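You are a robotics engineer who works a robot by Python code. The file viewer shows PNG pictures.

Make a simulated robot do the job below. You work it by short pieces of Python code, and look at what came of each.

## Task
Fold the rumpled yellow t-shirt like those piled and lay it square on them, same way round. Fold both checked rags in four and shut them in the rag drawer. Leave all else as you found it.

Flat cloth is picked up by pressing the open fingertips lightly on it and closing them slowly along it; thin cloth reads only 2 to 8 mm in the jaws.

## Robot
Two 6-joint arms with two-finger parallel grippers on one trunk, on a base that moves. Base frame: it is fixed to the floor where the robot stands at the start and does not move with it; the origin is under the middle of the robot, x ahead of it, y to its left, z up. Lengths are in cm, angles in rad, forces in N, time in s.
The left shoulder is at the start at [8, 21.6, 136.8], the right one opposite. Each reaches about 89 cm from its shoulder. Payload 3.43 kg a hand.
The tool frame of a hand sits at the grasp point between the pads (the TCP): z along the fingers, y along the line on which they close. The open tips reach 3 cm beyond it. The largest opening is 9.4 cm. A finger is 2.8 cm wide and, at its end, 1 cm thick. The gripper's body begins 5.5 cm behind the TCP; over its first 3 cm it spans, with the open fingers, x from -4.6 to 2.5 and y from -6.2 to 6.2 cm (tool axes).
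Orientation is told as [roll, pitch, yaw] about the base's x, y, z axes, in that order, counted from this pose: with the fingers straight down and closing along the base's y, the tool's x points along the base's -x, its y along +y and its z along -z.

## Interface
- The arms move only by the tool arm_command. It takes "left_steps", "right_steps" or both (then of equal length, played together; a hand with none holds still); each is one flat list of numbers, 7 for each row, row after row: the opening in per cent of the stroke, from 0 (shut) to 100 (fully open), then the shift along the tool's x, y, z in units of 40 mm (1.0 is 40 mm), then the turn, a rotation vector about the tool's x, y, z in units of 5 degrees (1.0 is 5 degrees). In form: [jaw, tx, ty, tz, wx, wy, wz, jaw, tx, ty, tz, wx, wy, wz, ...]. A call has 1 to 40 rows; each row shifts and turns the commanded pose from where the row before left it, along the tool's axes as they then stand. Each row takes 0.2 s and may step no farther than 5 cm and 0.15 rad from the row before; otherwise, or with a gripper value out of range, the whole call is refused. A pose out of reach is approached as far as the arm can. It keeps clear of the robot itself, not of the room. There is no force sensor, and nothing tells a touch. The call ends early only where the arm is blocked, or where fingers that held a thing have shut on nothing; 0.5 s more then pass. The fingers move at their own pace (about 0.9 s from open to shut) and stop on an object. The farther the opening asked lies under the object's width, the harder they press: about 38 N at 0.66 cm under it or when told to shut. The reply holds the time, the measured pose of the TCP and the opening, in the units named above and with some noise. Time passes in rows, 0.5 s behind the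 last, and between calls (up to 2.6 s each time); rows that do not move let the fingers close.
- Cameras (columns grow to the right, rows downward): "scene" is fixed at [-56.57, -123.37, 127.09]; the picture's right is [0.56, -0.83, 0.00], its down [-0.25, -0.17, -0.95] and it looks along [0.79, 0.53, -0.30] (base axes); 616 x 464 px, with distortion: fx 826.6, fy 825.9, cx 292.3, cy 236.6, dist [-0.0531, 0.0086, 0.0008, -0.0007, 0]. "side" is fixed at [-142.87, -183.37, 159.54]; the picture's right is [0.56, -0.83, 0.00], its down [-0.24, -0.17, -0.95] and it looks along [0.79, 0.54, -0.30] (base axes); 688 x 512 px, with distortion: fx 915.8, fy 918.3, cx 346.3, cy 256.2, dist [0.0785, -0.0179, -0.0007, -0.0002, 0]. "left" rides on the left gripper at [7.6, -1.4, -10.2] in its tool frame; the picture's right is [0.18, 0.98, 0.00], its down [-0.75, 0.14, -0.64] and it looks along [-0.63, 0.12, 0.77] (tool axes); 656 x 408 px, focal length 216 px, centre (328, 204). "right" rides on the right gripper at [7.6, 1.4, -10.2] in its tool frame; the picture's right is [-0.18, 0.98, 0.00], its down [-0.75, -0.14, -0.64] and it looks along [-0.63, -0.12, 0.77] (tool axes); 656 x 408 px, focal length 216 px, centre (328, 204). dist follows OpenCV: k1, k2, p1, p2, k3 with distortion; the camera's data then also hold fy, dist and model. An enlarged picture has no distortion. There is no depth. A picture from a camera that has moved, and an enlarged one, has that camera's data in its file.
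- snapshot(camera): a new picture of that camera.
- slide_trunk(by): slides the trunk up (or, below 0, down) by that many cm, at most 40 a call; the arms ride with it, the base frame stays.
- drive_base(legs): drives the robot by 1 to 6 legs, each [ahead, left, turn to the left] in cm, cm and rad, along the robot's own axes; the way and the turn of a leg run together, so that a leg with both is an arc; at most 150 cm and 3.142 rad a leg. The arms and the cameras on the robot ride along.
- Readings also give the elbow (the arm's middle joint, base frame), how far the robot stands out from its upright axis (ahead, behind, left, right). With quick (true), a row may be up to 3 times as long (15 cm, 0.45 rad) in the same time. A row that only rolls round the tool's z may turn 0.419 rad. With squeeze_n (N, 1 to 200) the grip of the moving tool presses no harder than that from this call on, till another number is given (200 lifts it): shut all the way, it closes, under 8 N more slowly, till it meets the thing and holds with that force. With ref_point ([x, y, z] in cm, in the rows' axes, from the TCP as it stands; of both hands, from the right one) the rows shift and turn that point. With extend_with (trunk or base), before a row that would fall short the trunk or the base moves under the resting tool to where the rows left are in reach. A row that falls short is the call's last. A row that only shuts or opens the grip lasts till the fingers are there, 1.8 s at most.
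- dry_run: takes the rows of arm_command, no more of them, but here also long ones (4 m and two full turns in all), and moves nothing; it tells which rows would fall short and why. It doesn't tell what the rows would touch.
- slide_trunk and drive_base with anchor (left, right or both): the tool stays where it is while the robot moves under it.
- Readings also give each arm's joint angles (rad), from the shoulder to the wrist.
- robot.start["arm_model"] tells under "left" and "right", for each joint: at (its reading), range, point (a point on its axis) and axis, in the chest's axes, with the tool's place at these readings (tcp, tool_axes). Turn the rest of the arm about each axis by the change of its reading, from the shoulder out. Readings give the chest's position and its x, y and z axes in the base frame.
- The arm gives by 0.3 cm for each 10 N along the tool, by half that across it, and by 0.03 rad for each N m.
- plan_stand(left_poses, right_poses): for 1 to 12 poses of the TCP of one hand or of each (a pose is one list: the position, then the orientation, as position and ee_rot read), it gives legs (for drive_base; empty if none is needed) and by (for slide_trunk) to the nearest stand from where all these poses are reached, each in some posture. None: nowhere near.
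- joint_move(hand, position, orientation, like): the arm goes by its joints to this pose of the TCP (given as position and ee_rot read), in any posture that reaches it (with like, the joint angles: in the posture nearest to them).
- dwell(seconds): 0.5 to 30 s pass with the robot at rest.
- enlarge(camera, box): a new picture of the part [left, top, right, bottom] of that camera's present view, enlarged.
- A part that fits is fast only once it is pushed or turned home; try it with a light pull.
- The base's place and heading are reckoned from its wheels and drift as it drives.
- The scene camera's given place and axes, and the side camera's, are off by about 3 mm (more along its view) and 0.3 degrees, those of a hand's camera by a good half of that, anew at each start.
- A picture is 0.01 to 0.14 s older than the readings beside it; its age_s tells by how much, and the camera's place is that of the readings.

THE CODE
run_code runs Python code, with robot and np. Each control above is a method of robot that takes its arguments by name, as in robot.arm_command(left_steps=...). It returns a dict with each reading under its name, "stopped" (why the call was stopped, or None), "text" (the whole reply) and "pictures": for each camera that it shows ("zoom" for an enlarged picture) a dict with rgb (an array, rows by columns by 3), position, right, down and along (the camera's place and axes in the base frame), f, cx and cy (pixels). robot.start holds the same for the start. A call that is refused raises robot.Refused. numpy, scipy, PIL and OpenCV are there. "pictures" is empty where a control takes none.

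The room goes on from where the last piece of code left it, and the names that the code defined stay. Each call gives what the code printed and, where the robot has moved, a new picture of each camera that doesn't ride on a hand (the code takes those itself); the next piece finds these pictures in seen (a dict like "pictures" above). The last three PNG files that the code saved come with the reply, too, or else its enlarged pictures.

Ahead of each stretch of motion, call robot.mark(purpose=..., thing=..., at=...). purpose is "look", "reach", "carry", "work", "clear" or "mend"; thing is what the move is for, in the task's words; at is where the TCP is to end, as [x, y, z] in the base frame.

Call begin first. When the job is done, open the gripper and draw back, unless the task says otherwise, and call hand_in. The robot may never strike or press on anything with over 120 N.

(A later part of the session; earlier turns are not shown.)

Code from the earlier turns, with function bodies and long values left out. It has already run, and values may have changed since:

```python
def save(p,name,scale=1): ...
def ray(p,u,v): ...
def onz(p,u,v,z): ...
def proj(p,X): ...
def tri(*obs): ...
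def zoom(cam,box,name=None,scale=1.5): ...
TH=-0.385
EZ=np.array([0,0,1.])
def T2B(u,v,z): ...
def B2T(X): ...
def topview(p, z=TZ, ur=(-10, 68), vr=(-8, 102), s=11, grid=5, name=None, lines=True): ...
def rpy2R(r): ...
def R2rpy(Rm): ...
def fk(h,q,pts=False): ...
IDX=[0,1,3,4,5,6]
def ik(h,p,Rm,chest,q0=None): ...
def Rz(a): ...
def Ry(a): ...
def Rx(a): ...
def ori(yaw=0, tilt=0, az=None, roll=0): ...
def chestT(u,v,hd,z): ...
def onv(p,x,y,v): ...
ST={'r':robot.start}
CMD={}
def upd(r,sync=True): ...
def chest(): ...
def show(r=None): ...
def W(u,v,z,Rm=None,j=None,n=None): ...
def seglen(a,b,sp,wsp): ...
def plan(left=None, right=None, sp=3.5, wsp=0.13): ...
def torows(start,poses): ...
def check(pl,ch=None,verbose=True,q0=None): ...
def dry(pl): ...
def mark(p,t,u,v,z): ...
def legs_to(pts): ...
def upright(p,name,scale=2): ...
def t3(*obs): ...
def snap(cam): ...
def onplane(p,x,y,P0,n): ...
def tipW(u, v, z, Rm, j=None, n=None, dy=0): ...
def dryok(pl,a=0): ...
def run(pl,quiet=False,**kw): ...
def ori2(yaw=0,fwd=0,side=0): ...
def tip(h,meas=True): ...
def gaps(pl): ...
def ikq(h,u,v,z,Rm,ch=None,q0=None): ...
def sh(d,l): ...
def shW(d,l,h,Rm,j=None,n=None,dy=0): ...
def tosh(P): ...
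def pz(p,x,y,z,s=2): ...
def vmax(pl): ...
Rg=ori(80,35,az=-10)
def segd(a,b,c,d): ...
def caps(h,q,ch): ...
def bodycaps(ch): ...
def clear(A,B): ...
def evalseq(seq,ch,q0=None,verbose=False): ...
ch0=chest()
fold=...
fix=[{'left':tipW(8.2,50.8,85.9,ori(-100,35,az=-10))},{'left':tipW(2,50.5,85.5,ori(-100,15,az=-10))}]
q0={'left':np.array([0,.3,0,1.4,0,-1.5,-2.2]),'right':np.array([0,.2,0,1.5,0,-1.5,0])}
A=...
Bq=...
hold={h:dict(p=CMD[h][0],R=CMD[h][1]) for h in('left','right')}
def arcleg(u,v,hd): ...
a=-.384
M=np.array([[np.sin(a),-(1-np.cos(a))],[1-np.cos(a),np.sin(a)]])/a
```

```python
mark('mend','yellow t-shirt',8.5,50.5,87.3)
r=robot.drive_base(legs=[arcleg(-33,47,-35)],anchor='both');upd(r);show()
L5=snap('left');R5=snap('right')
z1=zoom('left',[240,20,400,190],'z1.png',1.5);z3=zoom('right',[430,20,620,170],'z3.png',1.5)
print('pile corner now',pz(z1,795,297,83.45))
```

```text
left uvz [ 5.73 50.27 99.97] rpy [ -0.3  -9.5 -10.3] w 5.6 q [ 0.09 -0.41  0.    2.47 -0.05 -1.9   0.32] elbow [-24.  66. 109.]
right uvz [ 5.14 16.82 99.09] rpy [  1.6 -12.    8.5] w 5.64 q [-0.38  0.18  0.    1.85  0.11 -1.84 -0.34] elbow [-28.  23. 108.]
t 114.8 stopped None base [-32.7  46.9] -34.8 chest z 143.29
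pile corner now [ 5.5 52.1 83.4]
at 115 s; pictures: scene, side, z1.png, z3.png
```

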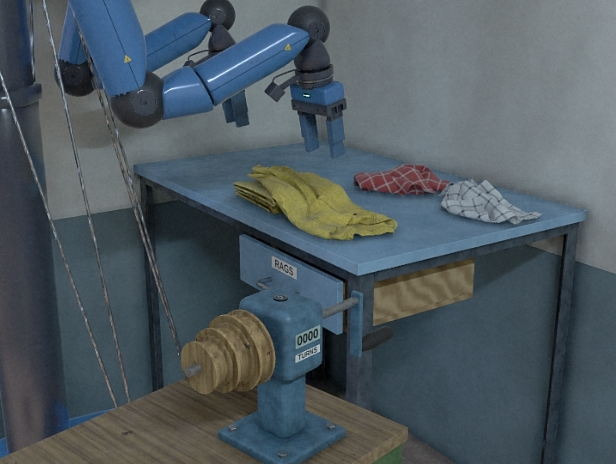

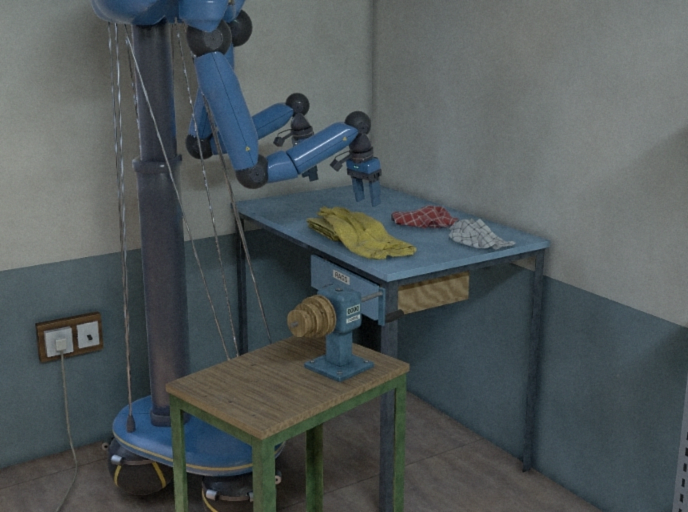

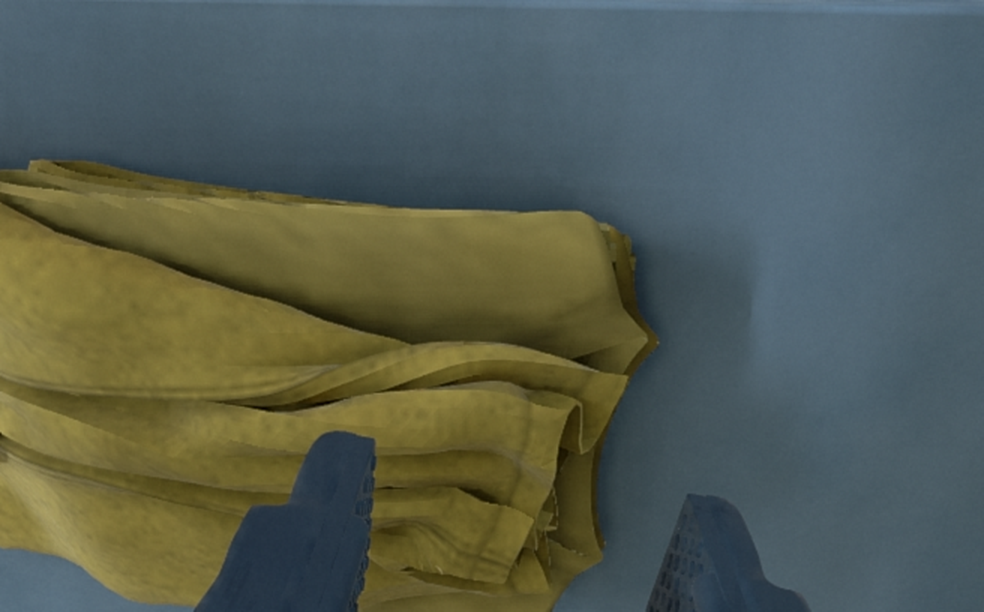

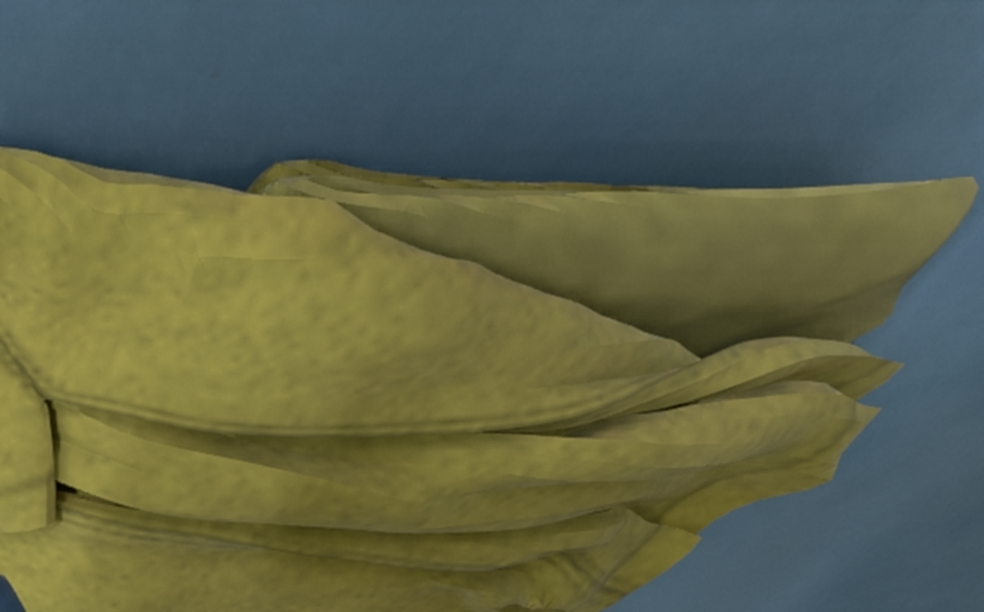

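```python
print(t3((z1,628/.75,377/.75),(z3,903/.75,365/.75)),t3((z1,495/.75,343/.75),(z3,795/.75,338/.75)))
Rg=ori(-100,35,az=-10)
pl=plan(left=[tipW(6,51.2,90,ori(-88,26,az=-10),28),tipW(8.4,50.9,85.9,Rg,28,2),tipW(10.1,50.6,85.0,Rg,28,3)],sp=3,wsp=.14)
check(pl)
if run(pl):
    print(tip('left'),tip('left',False))
    z1=zoom('left',[228,60,428,200],'z1.png',1.5);z2=zoom('scene',[228,150,298,200],'z2.png',1.5);z3=zoom('right',[430,20,620,170],'z3.png',1.5)
```

```text
(array([ 9.61, 53.42, 84.93]), [0.0, 0.0]) (array([ 8.54, 49.07, 84.97]), [0.01, 0.01])
left 15 rows; bad [] .. [] maxjump 0.15 qmin [-0.06 -0.68  2.07 -0.35 -1.85 -1.02] qmax [ 0.06 -0.44  2.46 -0.08 -0.91  0.2 ] elbow zmin 109.0 umin -30.0
left uvz [ 8.42 50.94 87.5 ] rpy [  35.    -0.2 -100.2] w 2.64 q [ 0.01 -0.62  0.    2.08 -0.3  -0.9  -1.03] elbow [-29.  70. 112.]
right uvz [ 5.08 16.84 99.11] rpy [  1.6 -12.    8.5] w 5.64 q [-0.38  0.18  0.    1.85  0.11 -1.84 -0.34] elbow [-28.  23. 108.]
t 118.4 stopped None base [-32.7  46.9] -34.8 chest z 143.29
[10.10811183 50.62863766 85.04278684] [10.1 50.6 85. ]
at 118 s; pictures: scene, side, z1.png, z2.png, z3.png
```

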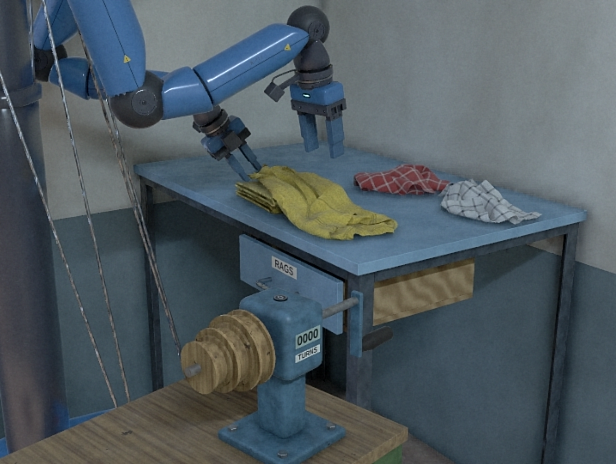

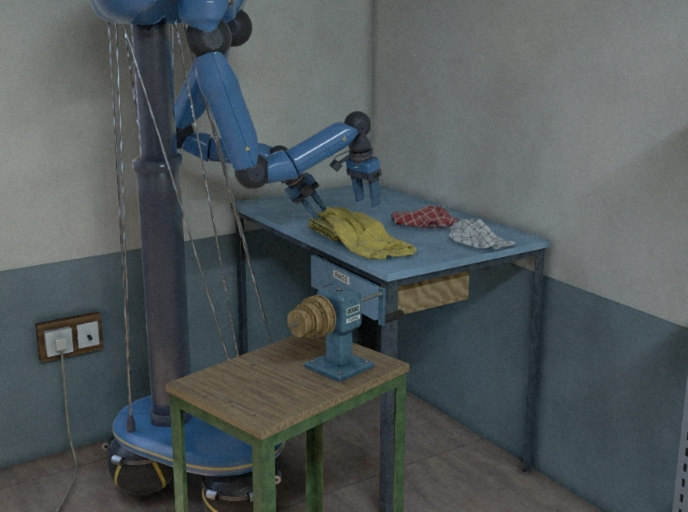

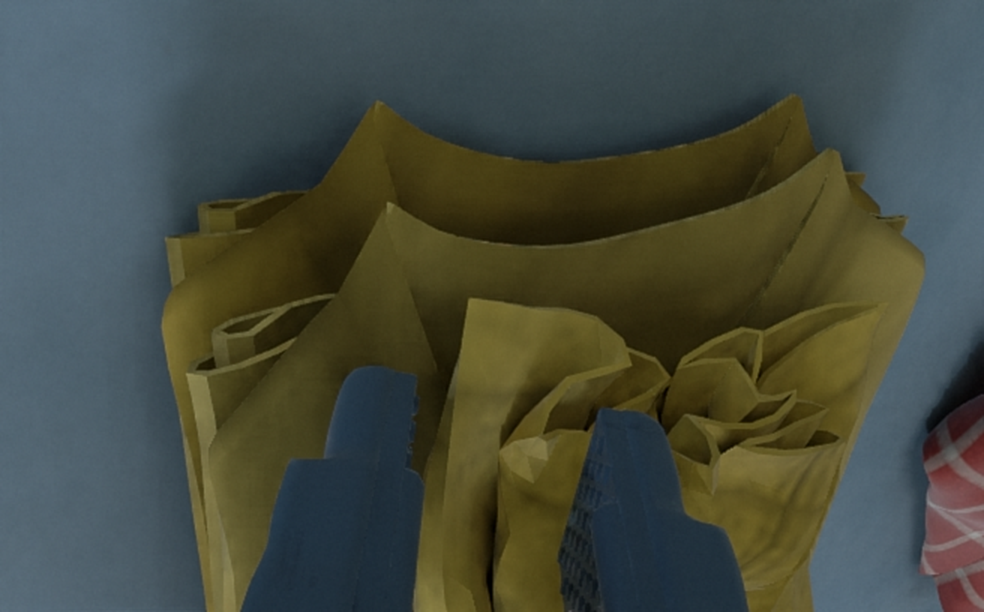

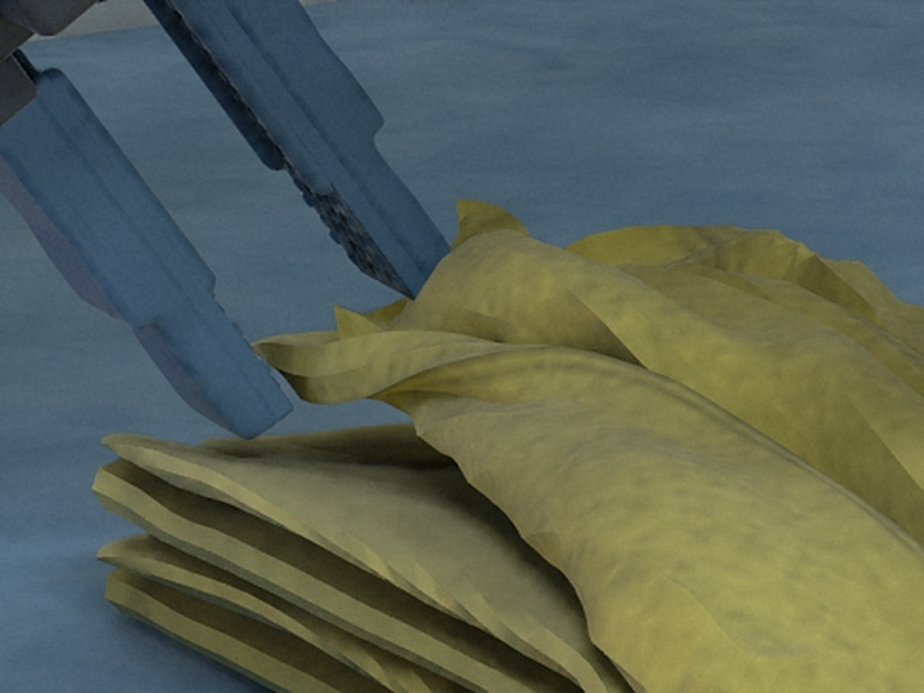

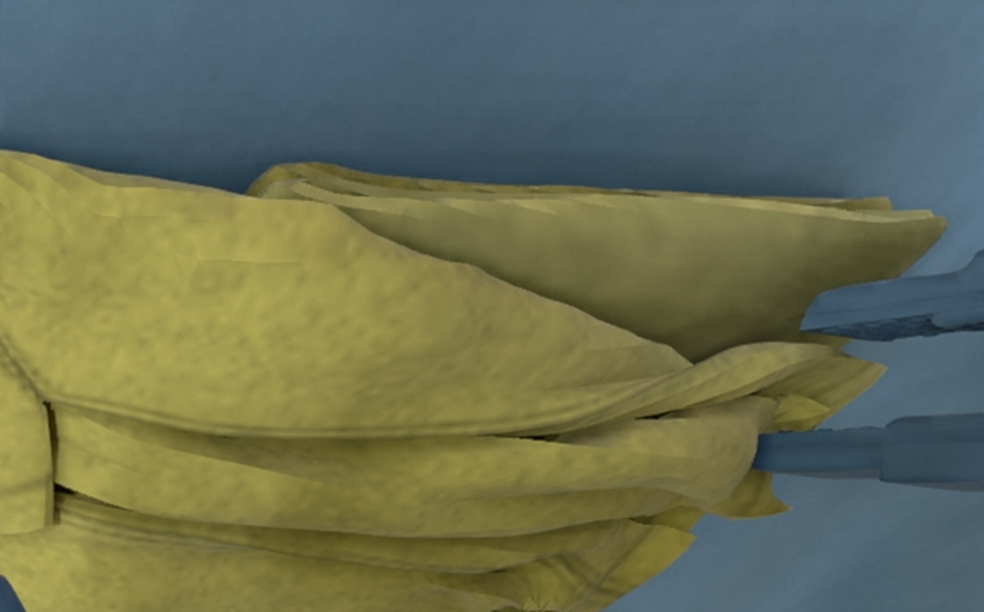

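```python
Rg=ori(-100,50,az=-10)
pl=plan(left=[tipW(9.0,51.6,85.7,ori(-100,43,az=-10),24,2),tipW(9.2,52.8,85.5,Rg,21,2),tipW(11.1,52.6,85.3,Rg,21,3)],sp=3,wsp=.14)
check(pl)
if run(pl):
    z1=zoom('left',[228,60,428,200],'z1.png',1.5);z2=zoom('scene',[228,150,298,200],'z2.png',1.5);z3=zoom('right',[500,20,656,140],'z3.png',1.5)
```

```text
left 7 rows; bad [] .. [] maxjump 0.15 qmin [-0.09 -0.75  1.98 -0.76 -0.82 -0.91] qmax [ 0.04 -0.67  2.07 -0.4  -0.52 -0.55] elbow zmin 113.0 umin -31.0
left uvz [ 8.74 53.07 87.2 ] rpy [ 49.8  -0.1 -99.9] w 1.98 q [ 0.04 -0.71  0.    1.98 -0.61 -0.52 -0.76] elbow [-31.  71. 113.]
right uvz [ 5.09 16.84 99.11] rpy [  1.6 -12.    8.5] w 5.64 q [-0.38  0.18  0.    1.85  0.11 -1.84 -0.34] elbow [-28.  23. 108.]
t 121.0 stopped None base [-32.7  46.9] -34.8 chest z 143.29
at 121 s; pictures: scene, side, z1.png, z2.png, z3.png
```

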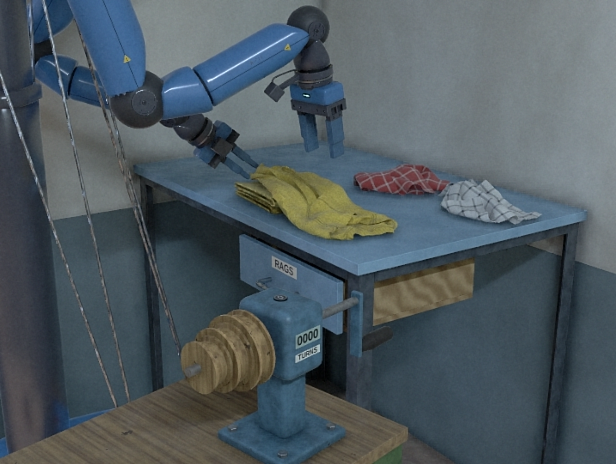

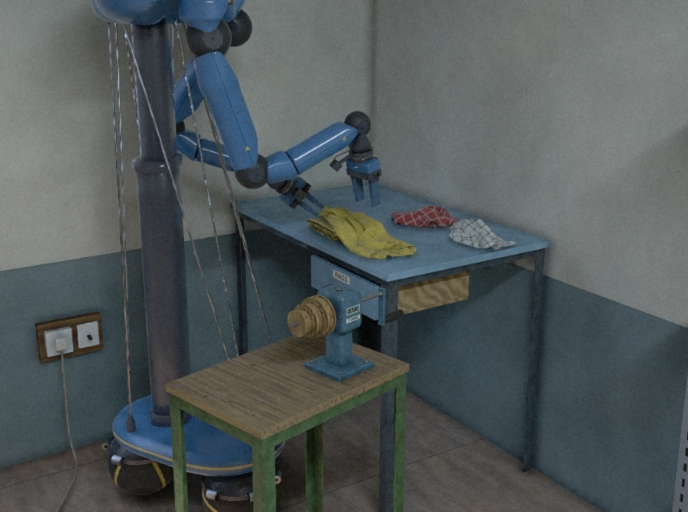

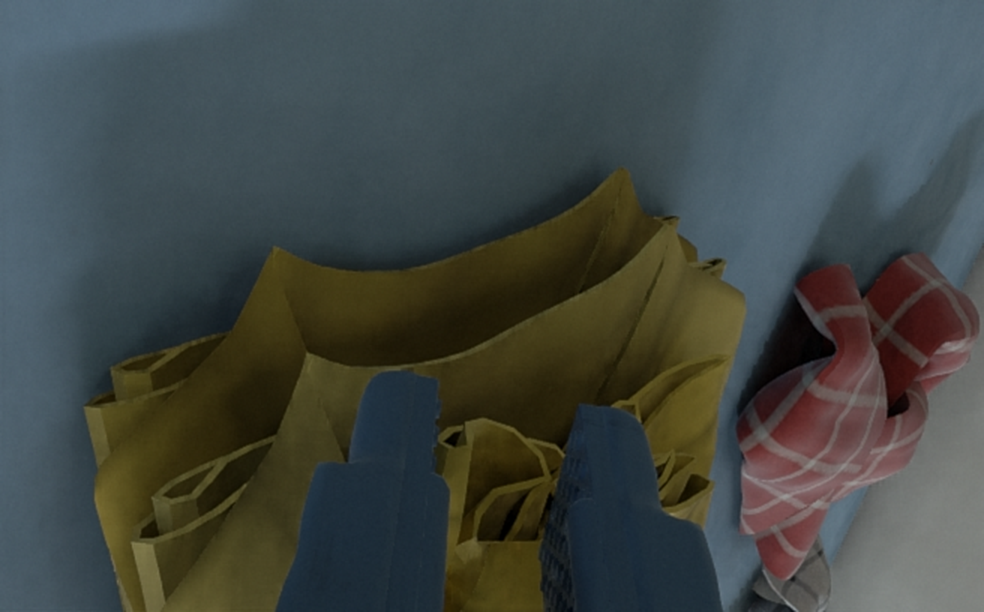

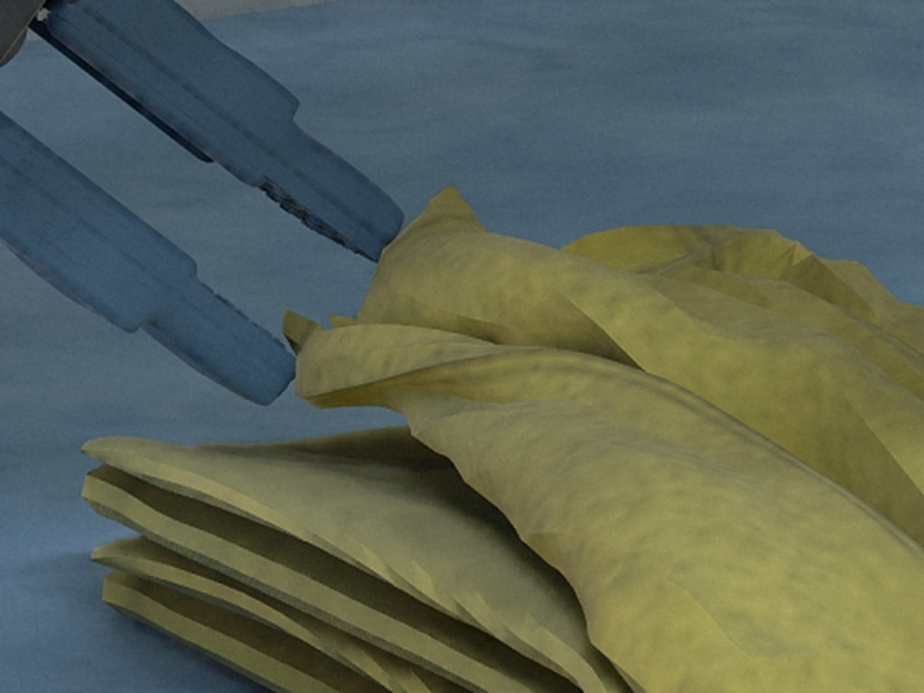

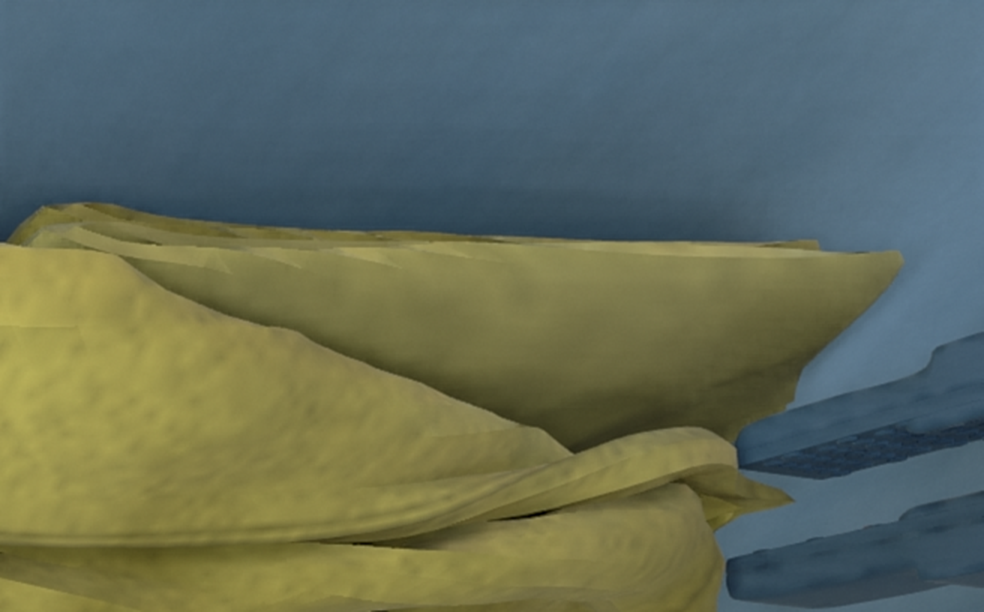

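```python
Rg=ori(-100,54,az=-10)
pl=plan(left=[tipW(9.3,52.9,85.3,Rg,24,2),tipW(9.4,52.7,84.8,Rg,24,1),tipW(11.0,52.4,84.85,Rg,24,3)],sp=3,wsp=.14)
if run(pl,quiet=True):
    z1=zoom('left',[228,60,428,200],'z1.png',1.5);z2=zoom('scene',[228,150,298,200],'z2.png',1.5);z3=zoom('right',[500,20,656,140],'z3.png',1.5)
```

```text
at 123 s; pictures: scene, side, z1.png, z2.png, z3.png
```

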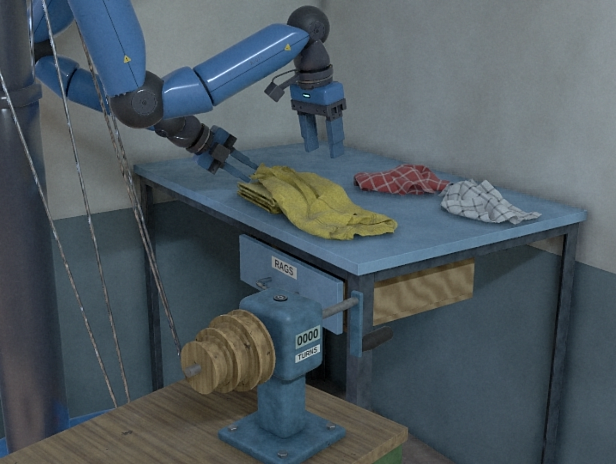

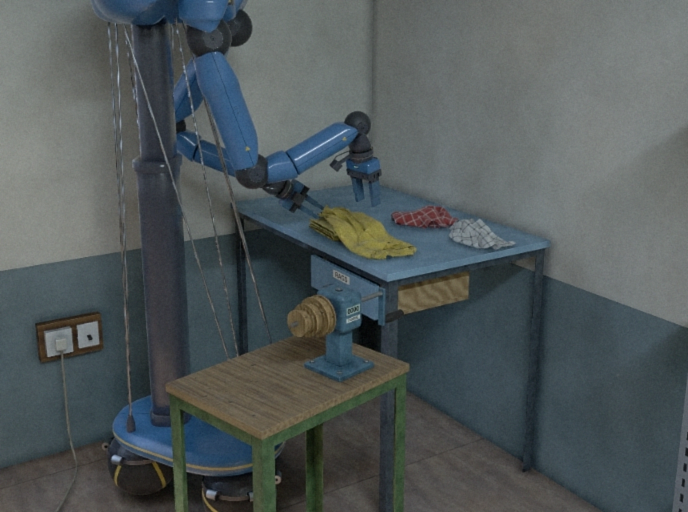

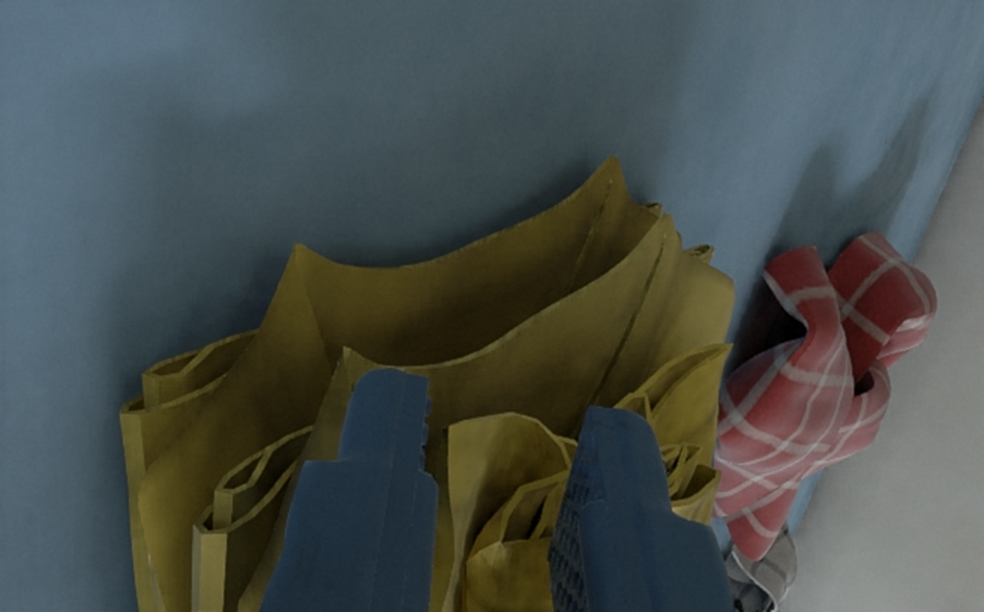

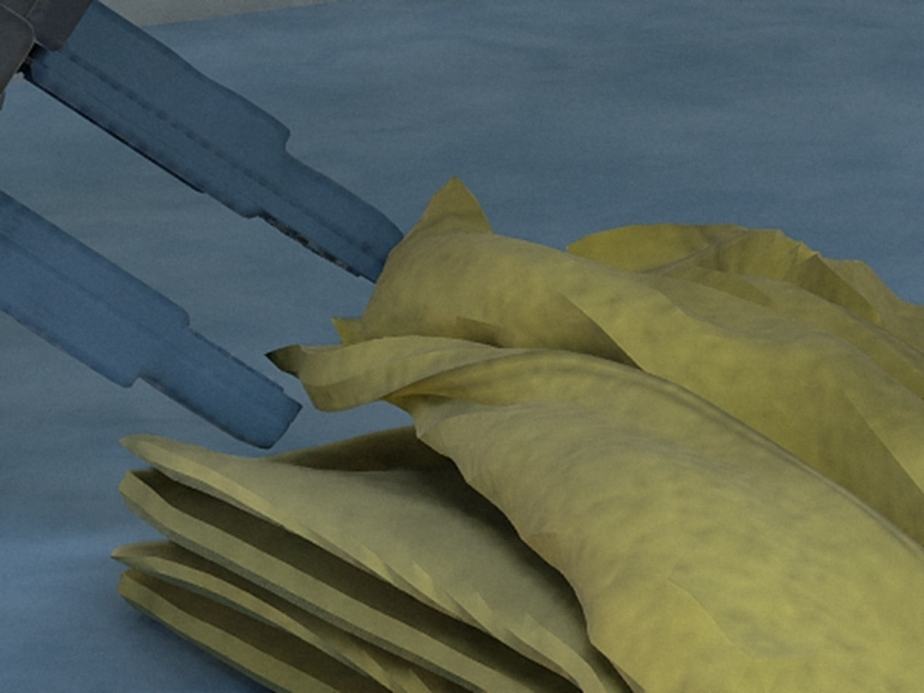

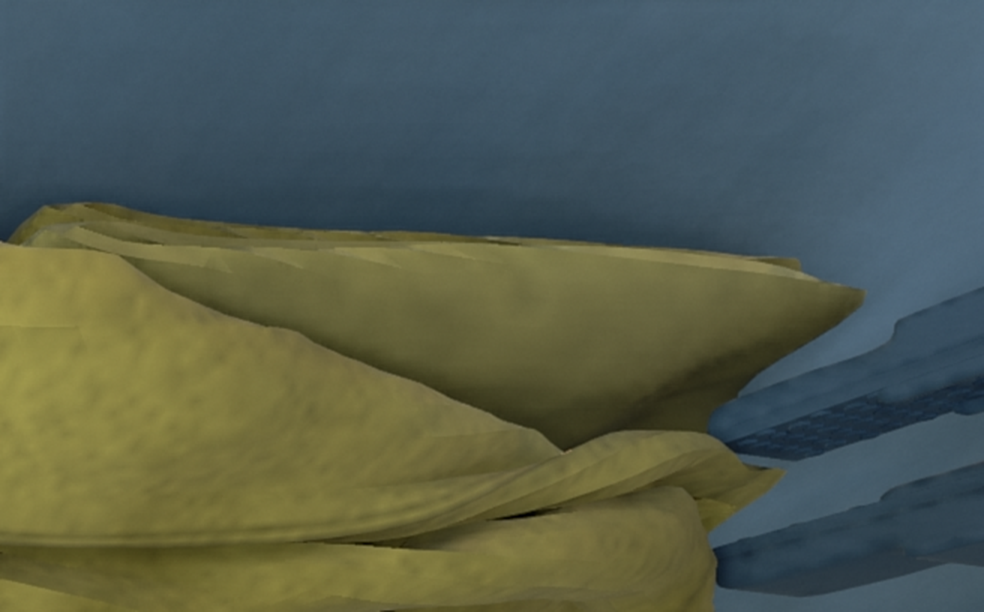

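```python
pl=plan(left=[tipW(11.6,52.5,85.0,Rg,14,2),tipW(11.6,52.5,85.0,Rg,0,3),tipW(11.6,52.5,85.0,Rg,0,1)])
if run(pl) and ST['r']['left_width']>.12:
    pl=plan(left=[tipW(8,52,86,ori(-98,40,az=-8),0),tipW(4,51.6,86,ori(-96,28,az=-6),0)],sp=1.5,wsp=.1)
    run(pl)
z1=zoom('left',[228,60,488,230],'z1.png',1.5);z2=zoom('scene',[218,145,308,205],'z2.png',1.5);z3=zoom('right',[430,10,656,170],'z3.png',1.5)
```

```text
left uvz [ 9.11 52.97 86.69] rpy [  53.9    0.1 -100. ] w 0.22 q [ 0.01 -0.7   0.    1.92 -0.83 -0.46 -0.54] elbow [-31.  72. 113.]
right uvz [ 5.08 16.83 99.1 ] rpy [  1.6 -12.    8.5] w 5.64 q [-0.38  0.18  0.    1.85  0.11 -1.84 -0.34] elbow [-28.  23. 108.]
t 125.4 stopped None base [-32.7  46.9] -34.8 chest z 143.29
left uvz [ 2.46 51.75 88.54] rpy [ 28.   -0.1 -96.1] w 0.22 q [-0.23 -0.72  0.    2.19 -0.35 -1.11 -0.74] elbow [-28.  76. 114.]
right uvz [ 5.09 16.82 99.1 ] rpy [  1.6 -12.    8.5] w 5.64 q [-0.38  0.18  0.    1.85  0.11 -1.84 -0.34] elbow [-28.  23. 108.]
t 127.0 stopped None base [-32.7  46.9] -34.8 chest z 143.29
at 127 s; pictures: scene, side, z1.png, z2.png, z3.png
```

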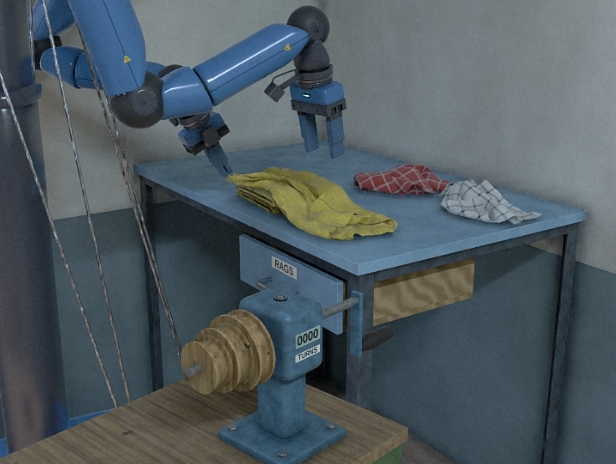

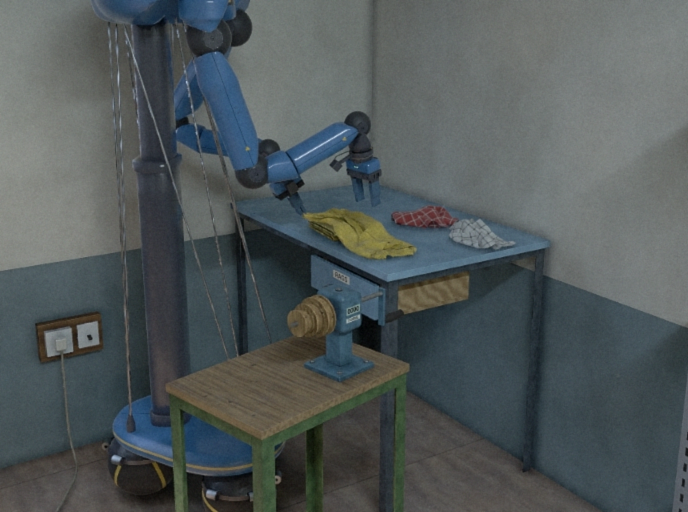

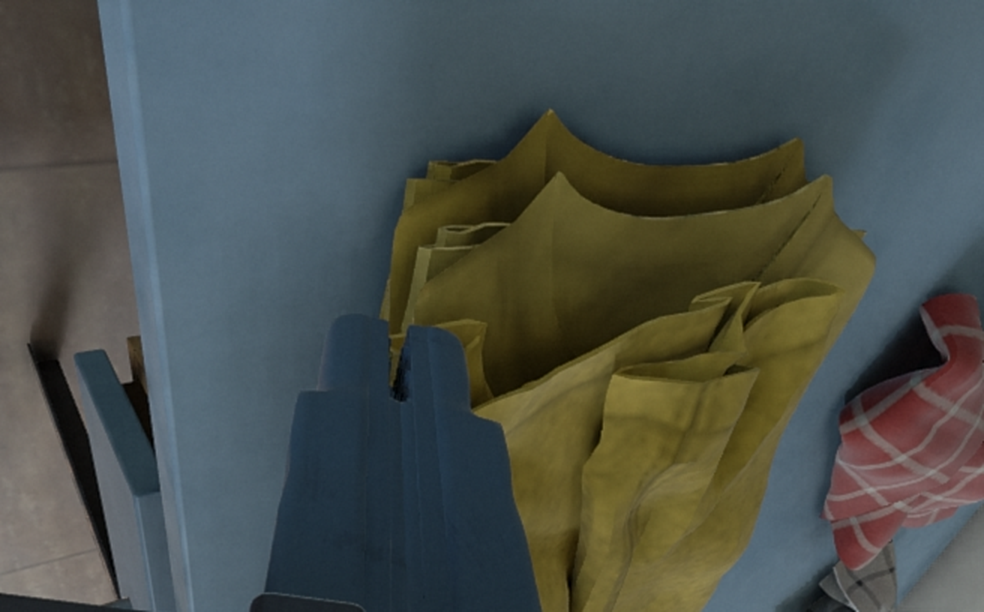

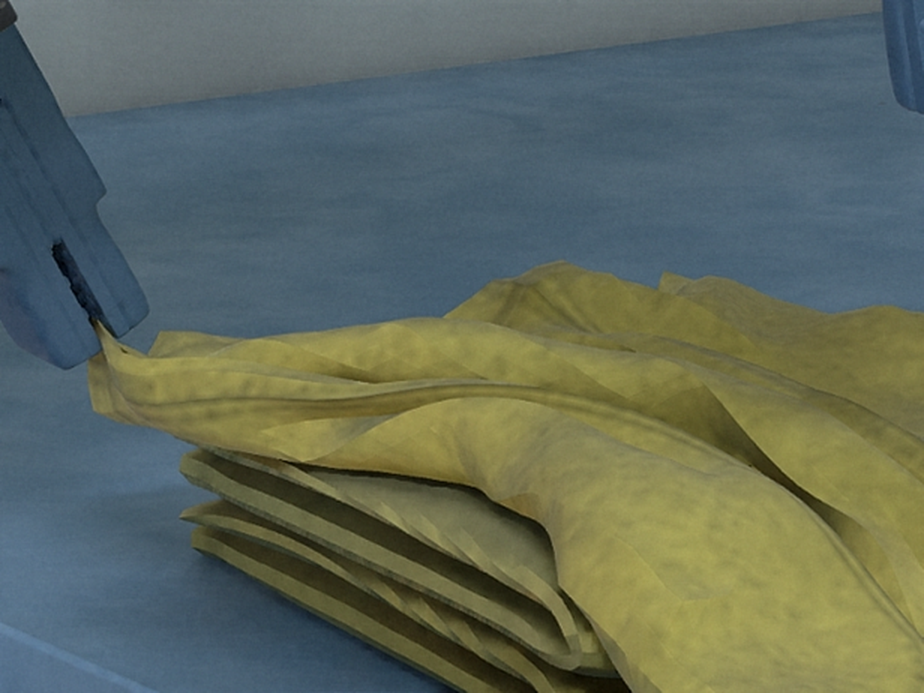

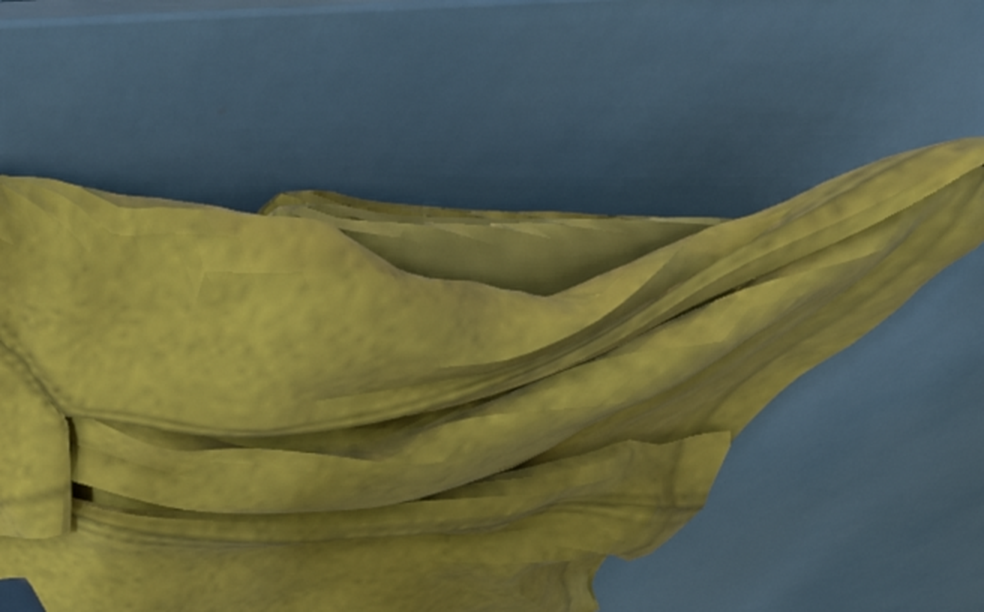

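```python
print('far edge',pz(z1,838/.75,285/.75,84.4),pz(z1,750/.75,540/.75,84.6),'pile far corner',pz(z1,876/.75,258/.75,83.5))
pl=plan(left=[tipW(0.6,50.6,85.6,ori(-95,20,az=-5),0)],sp=1.2,wsp=.1)
check(pl);run(pl)
z1=zoom('left',[228,60,488,230],'z1.png',1.5);z2=zoom('scene',[208,145,308,210],'z2.png',1.5)
print('far edge',pz(z1,838/.75,285/.75,84.4))
topview(z1,z=84.5,ur=(-2,28),vr=(30,60),s=28,name='t1.png');
```

```text
far edge [20.  50.7 84.4] [22.9 39.2 84.6] pile far corner [23.  50.8 83.5]
left 3 rows; bad [] .. [] maxjump 0.07 qmin [-0.34 -0.71  2.2  -0.33 -1.29 -0.72] qmax [-0.27 -0.7   2.21 -0.27 -1.18 -0.66] elbow zmin 113.0 umin -27.0
left uvz [-0.58 50.79 88.36] rpy [ 19.8   0.  -95.1] w 0.22 q [-0.35 -0.7   0.    2.21 -0.27 -1.29 -0.66] elbow [-26.  77. 113.]
right uvz [ 5.09 16.82 99.1 ] rpy [  1.6 -12.    8.5] w 5.64 q [-0.38  0.18  0.    1.85  0.11 -1.84 -0.34] elbow [-28.  23. 108.]
t 128.2 stopped None base [-32.7  46.9] -34.8 chest z 143.29
far edge [12.7 51.6 84.4]
at 129 s; pictures: scene, side, z1.png, z2.png, t1.png
```

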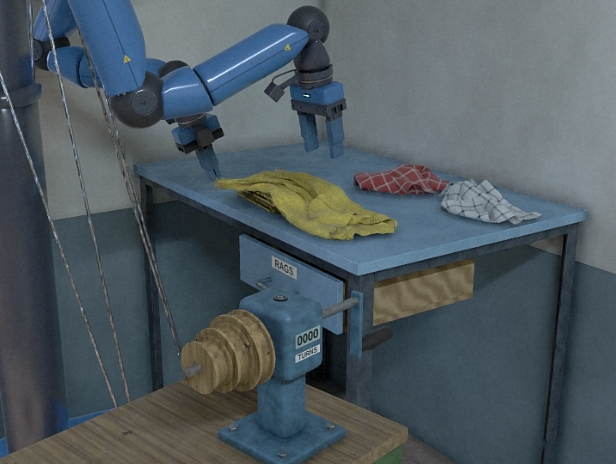

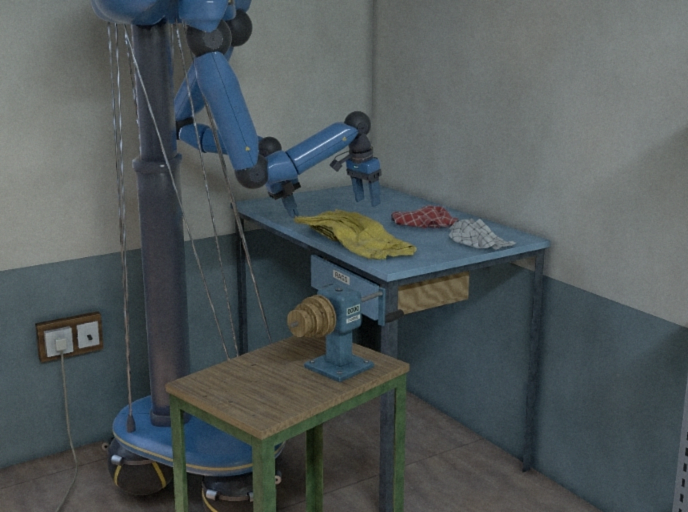

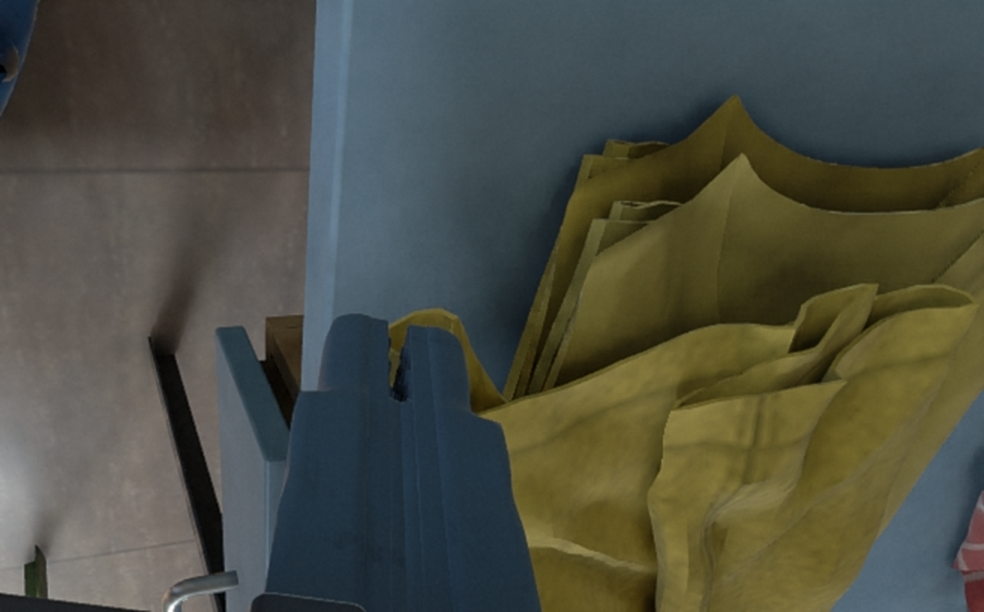

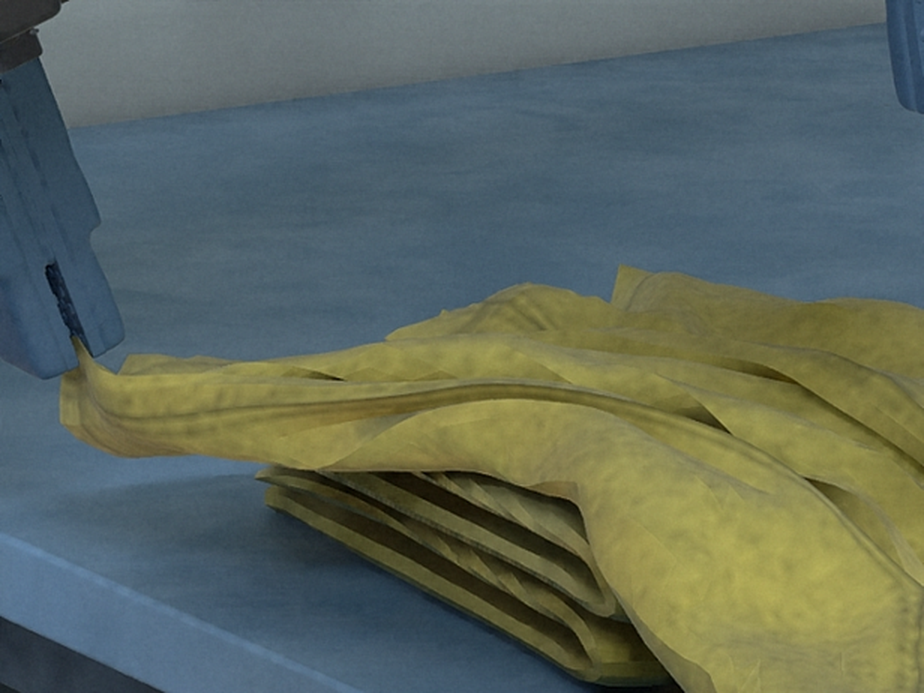

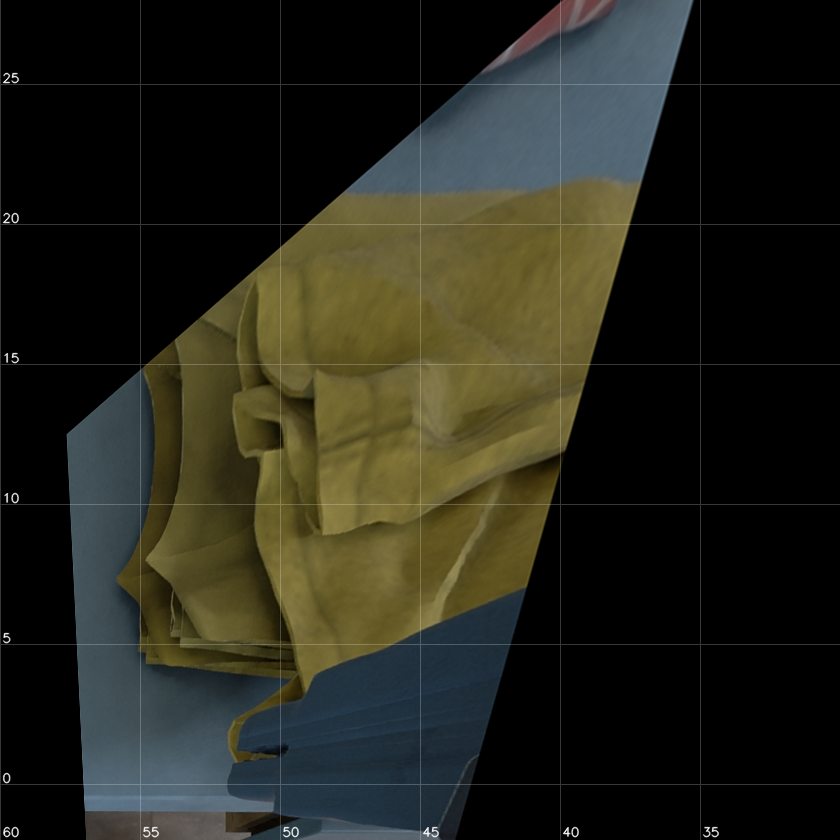

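```python
Re=ori(-93,-14,az=-3)
pl=plan(left=[tipW(2.2,50.8,87.7,ori(-94,12,az=-4),0),tipW(5,51,88.7,ori(-93,2,az=-3),0),tipW(7.8,51,87.8,ori(-93,-8,az=-3),0),tipW(9.6,50.8,86.1,Re,0)],sp=1.6,wsp=.1)
check(pl)
if run(pl,quiet=True):
    z1=zoom('left',[168,40,488,230],'z1.png',1.5);z2=zoom('scene',[218,145,318,210],'z2.png',1.5);z3=zoom('right',[430,10,656,170],'z3.png',1.5)
```

```text
left 10 rows; bad [] .. [] maxjump 0.17 qmin [-0.2  -0.66  1.88 -0.19 -1.98 -1.28] qmax [ 0.28 -0.13  2.27  0.07 -1.38 -0.83] elbow zmin 107.0 umin -27.0
at 132 s; pictures: scene, side, z1.png, z2.png, z3.png
```

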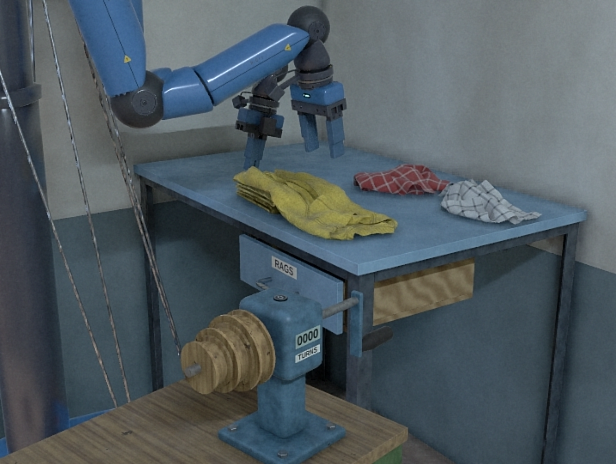

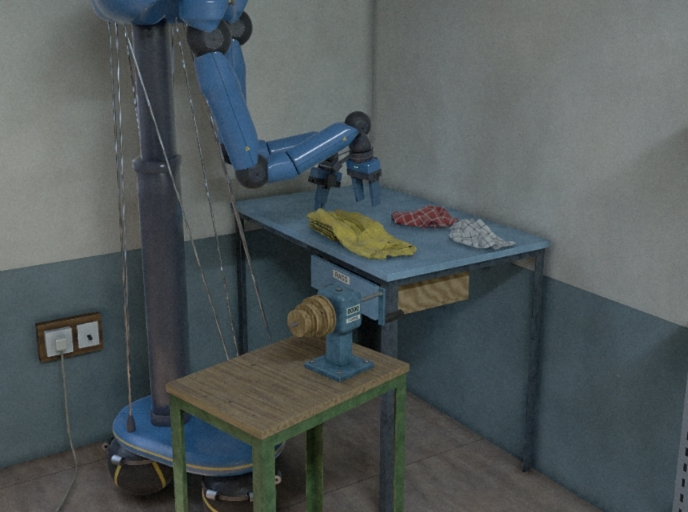

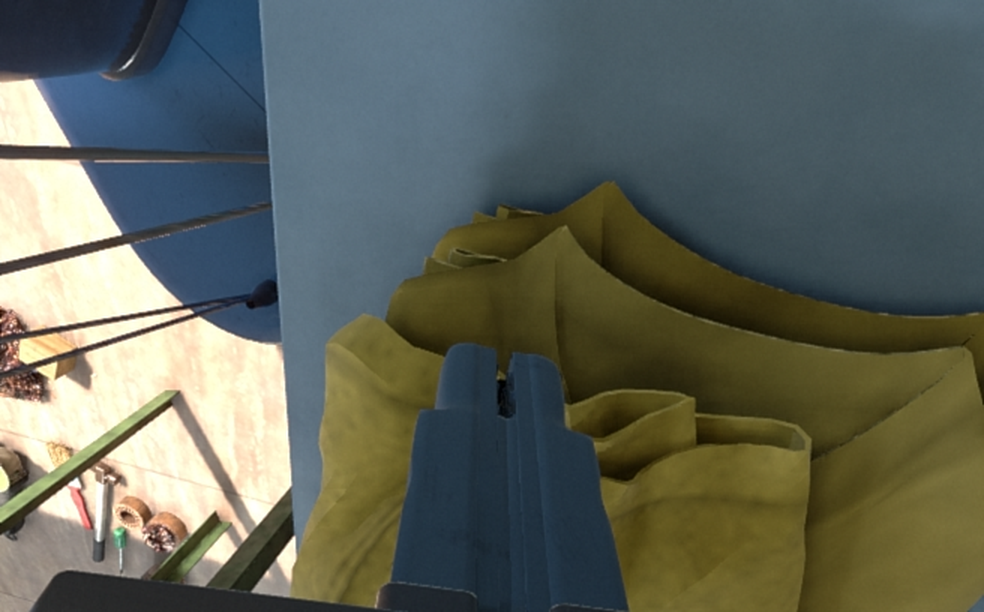

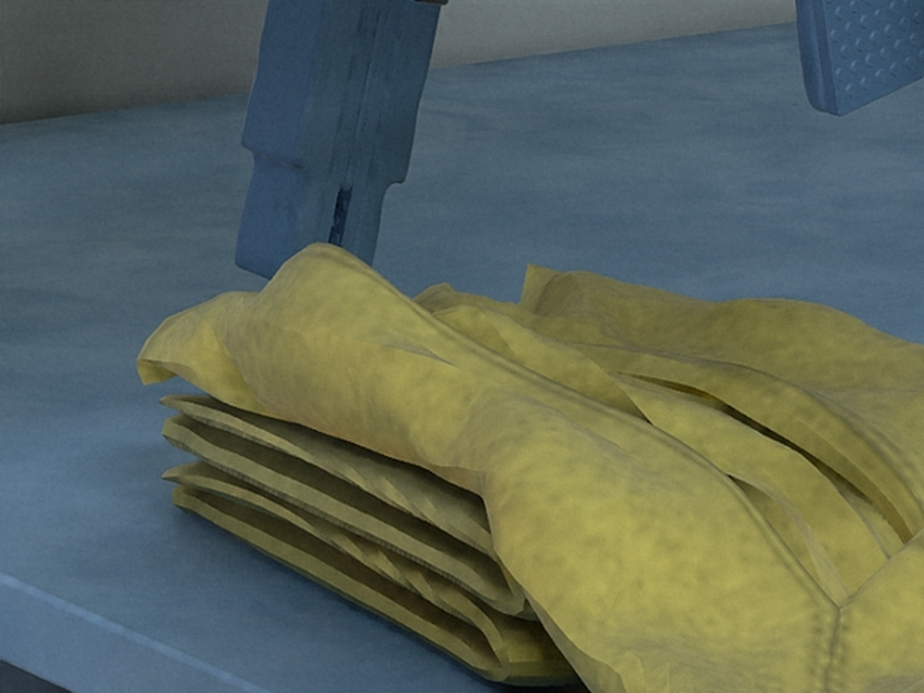

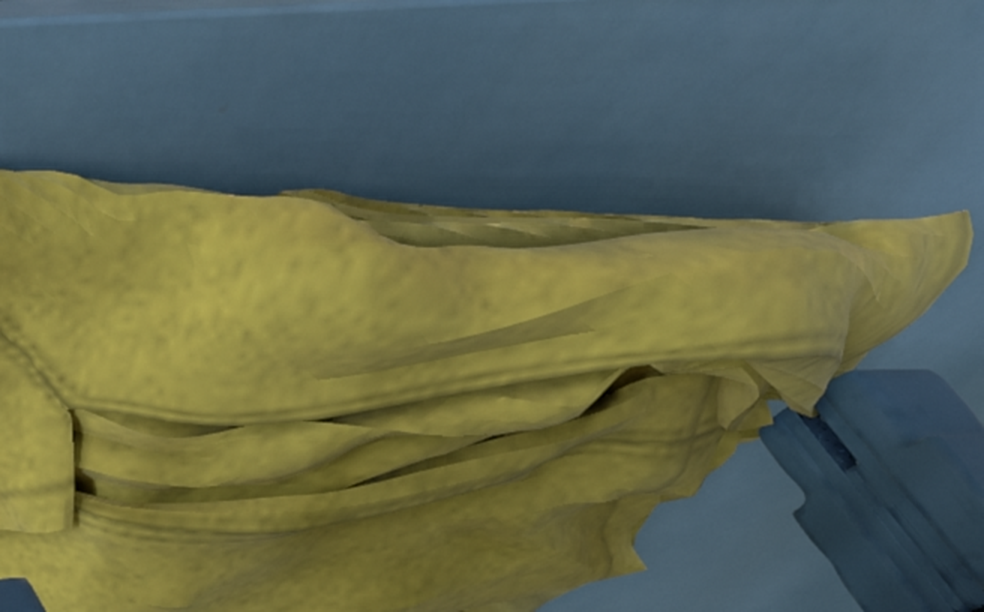

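```python
pl=plan(left=[tipW(10.6,50.8,86.0,Re,24,3),tipW(11.6,50.8,86.8,Re,28),tipW(16.5,49.8,89.5,ori(-92,-4,az=-2),42)],sp=2,wsp=.1)
check(pl)
if run(pl,quiet=True):
    z1=zoom('left',[168,40,488,230],'z1.png',2);z2=zoom('scene',[218,145,318,210],'z2.png',1.5);z3=zoom('right',[430,10,656,170],'z3.png',1.5)
```

```text
left 7 rows; bad [] .. [] maxjump 0.03 qmin [ 0.28 -0.13  1.86  0.02 -2.01 -1.3 ] qmax [ 0.3  -0.04  1.92  0.07 -1.94 -1.28] elbow zmin 107.0 umin -15.0
at 133 s; pictures: scene, side, z1.png, z2.png, z3.png
```

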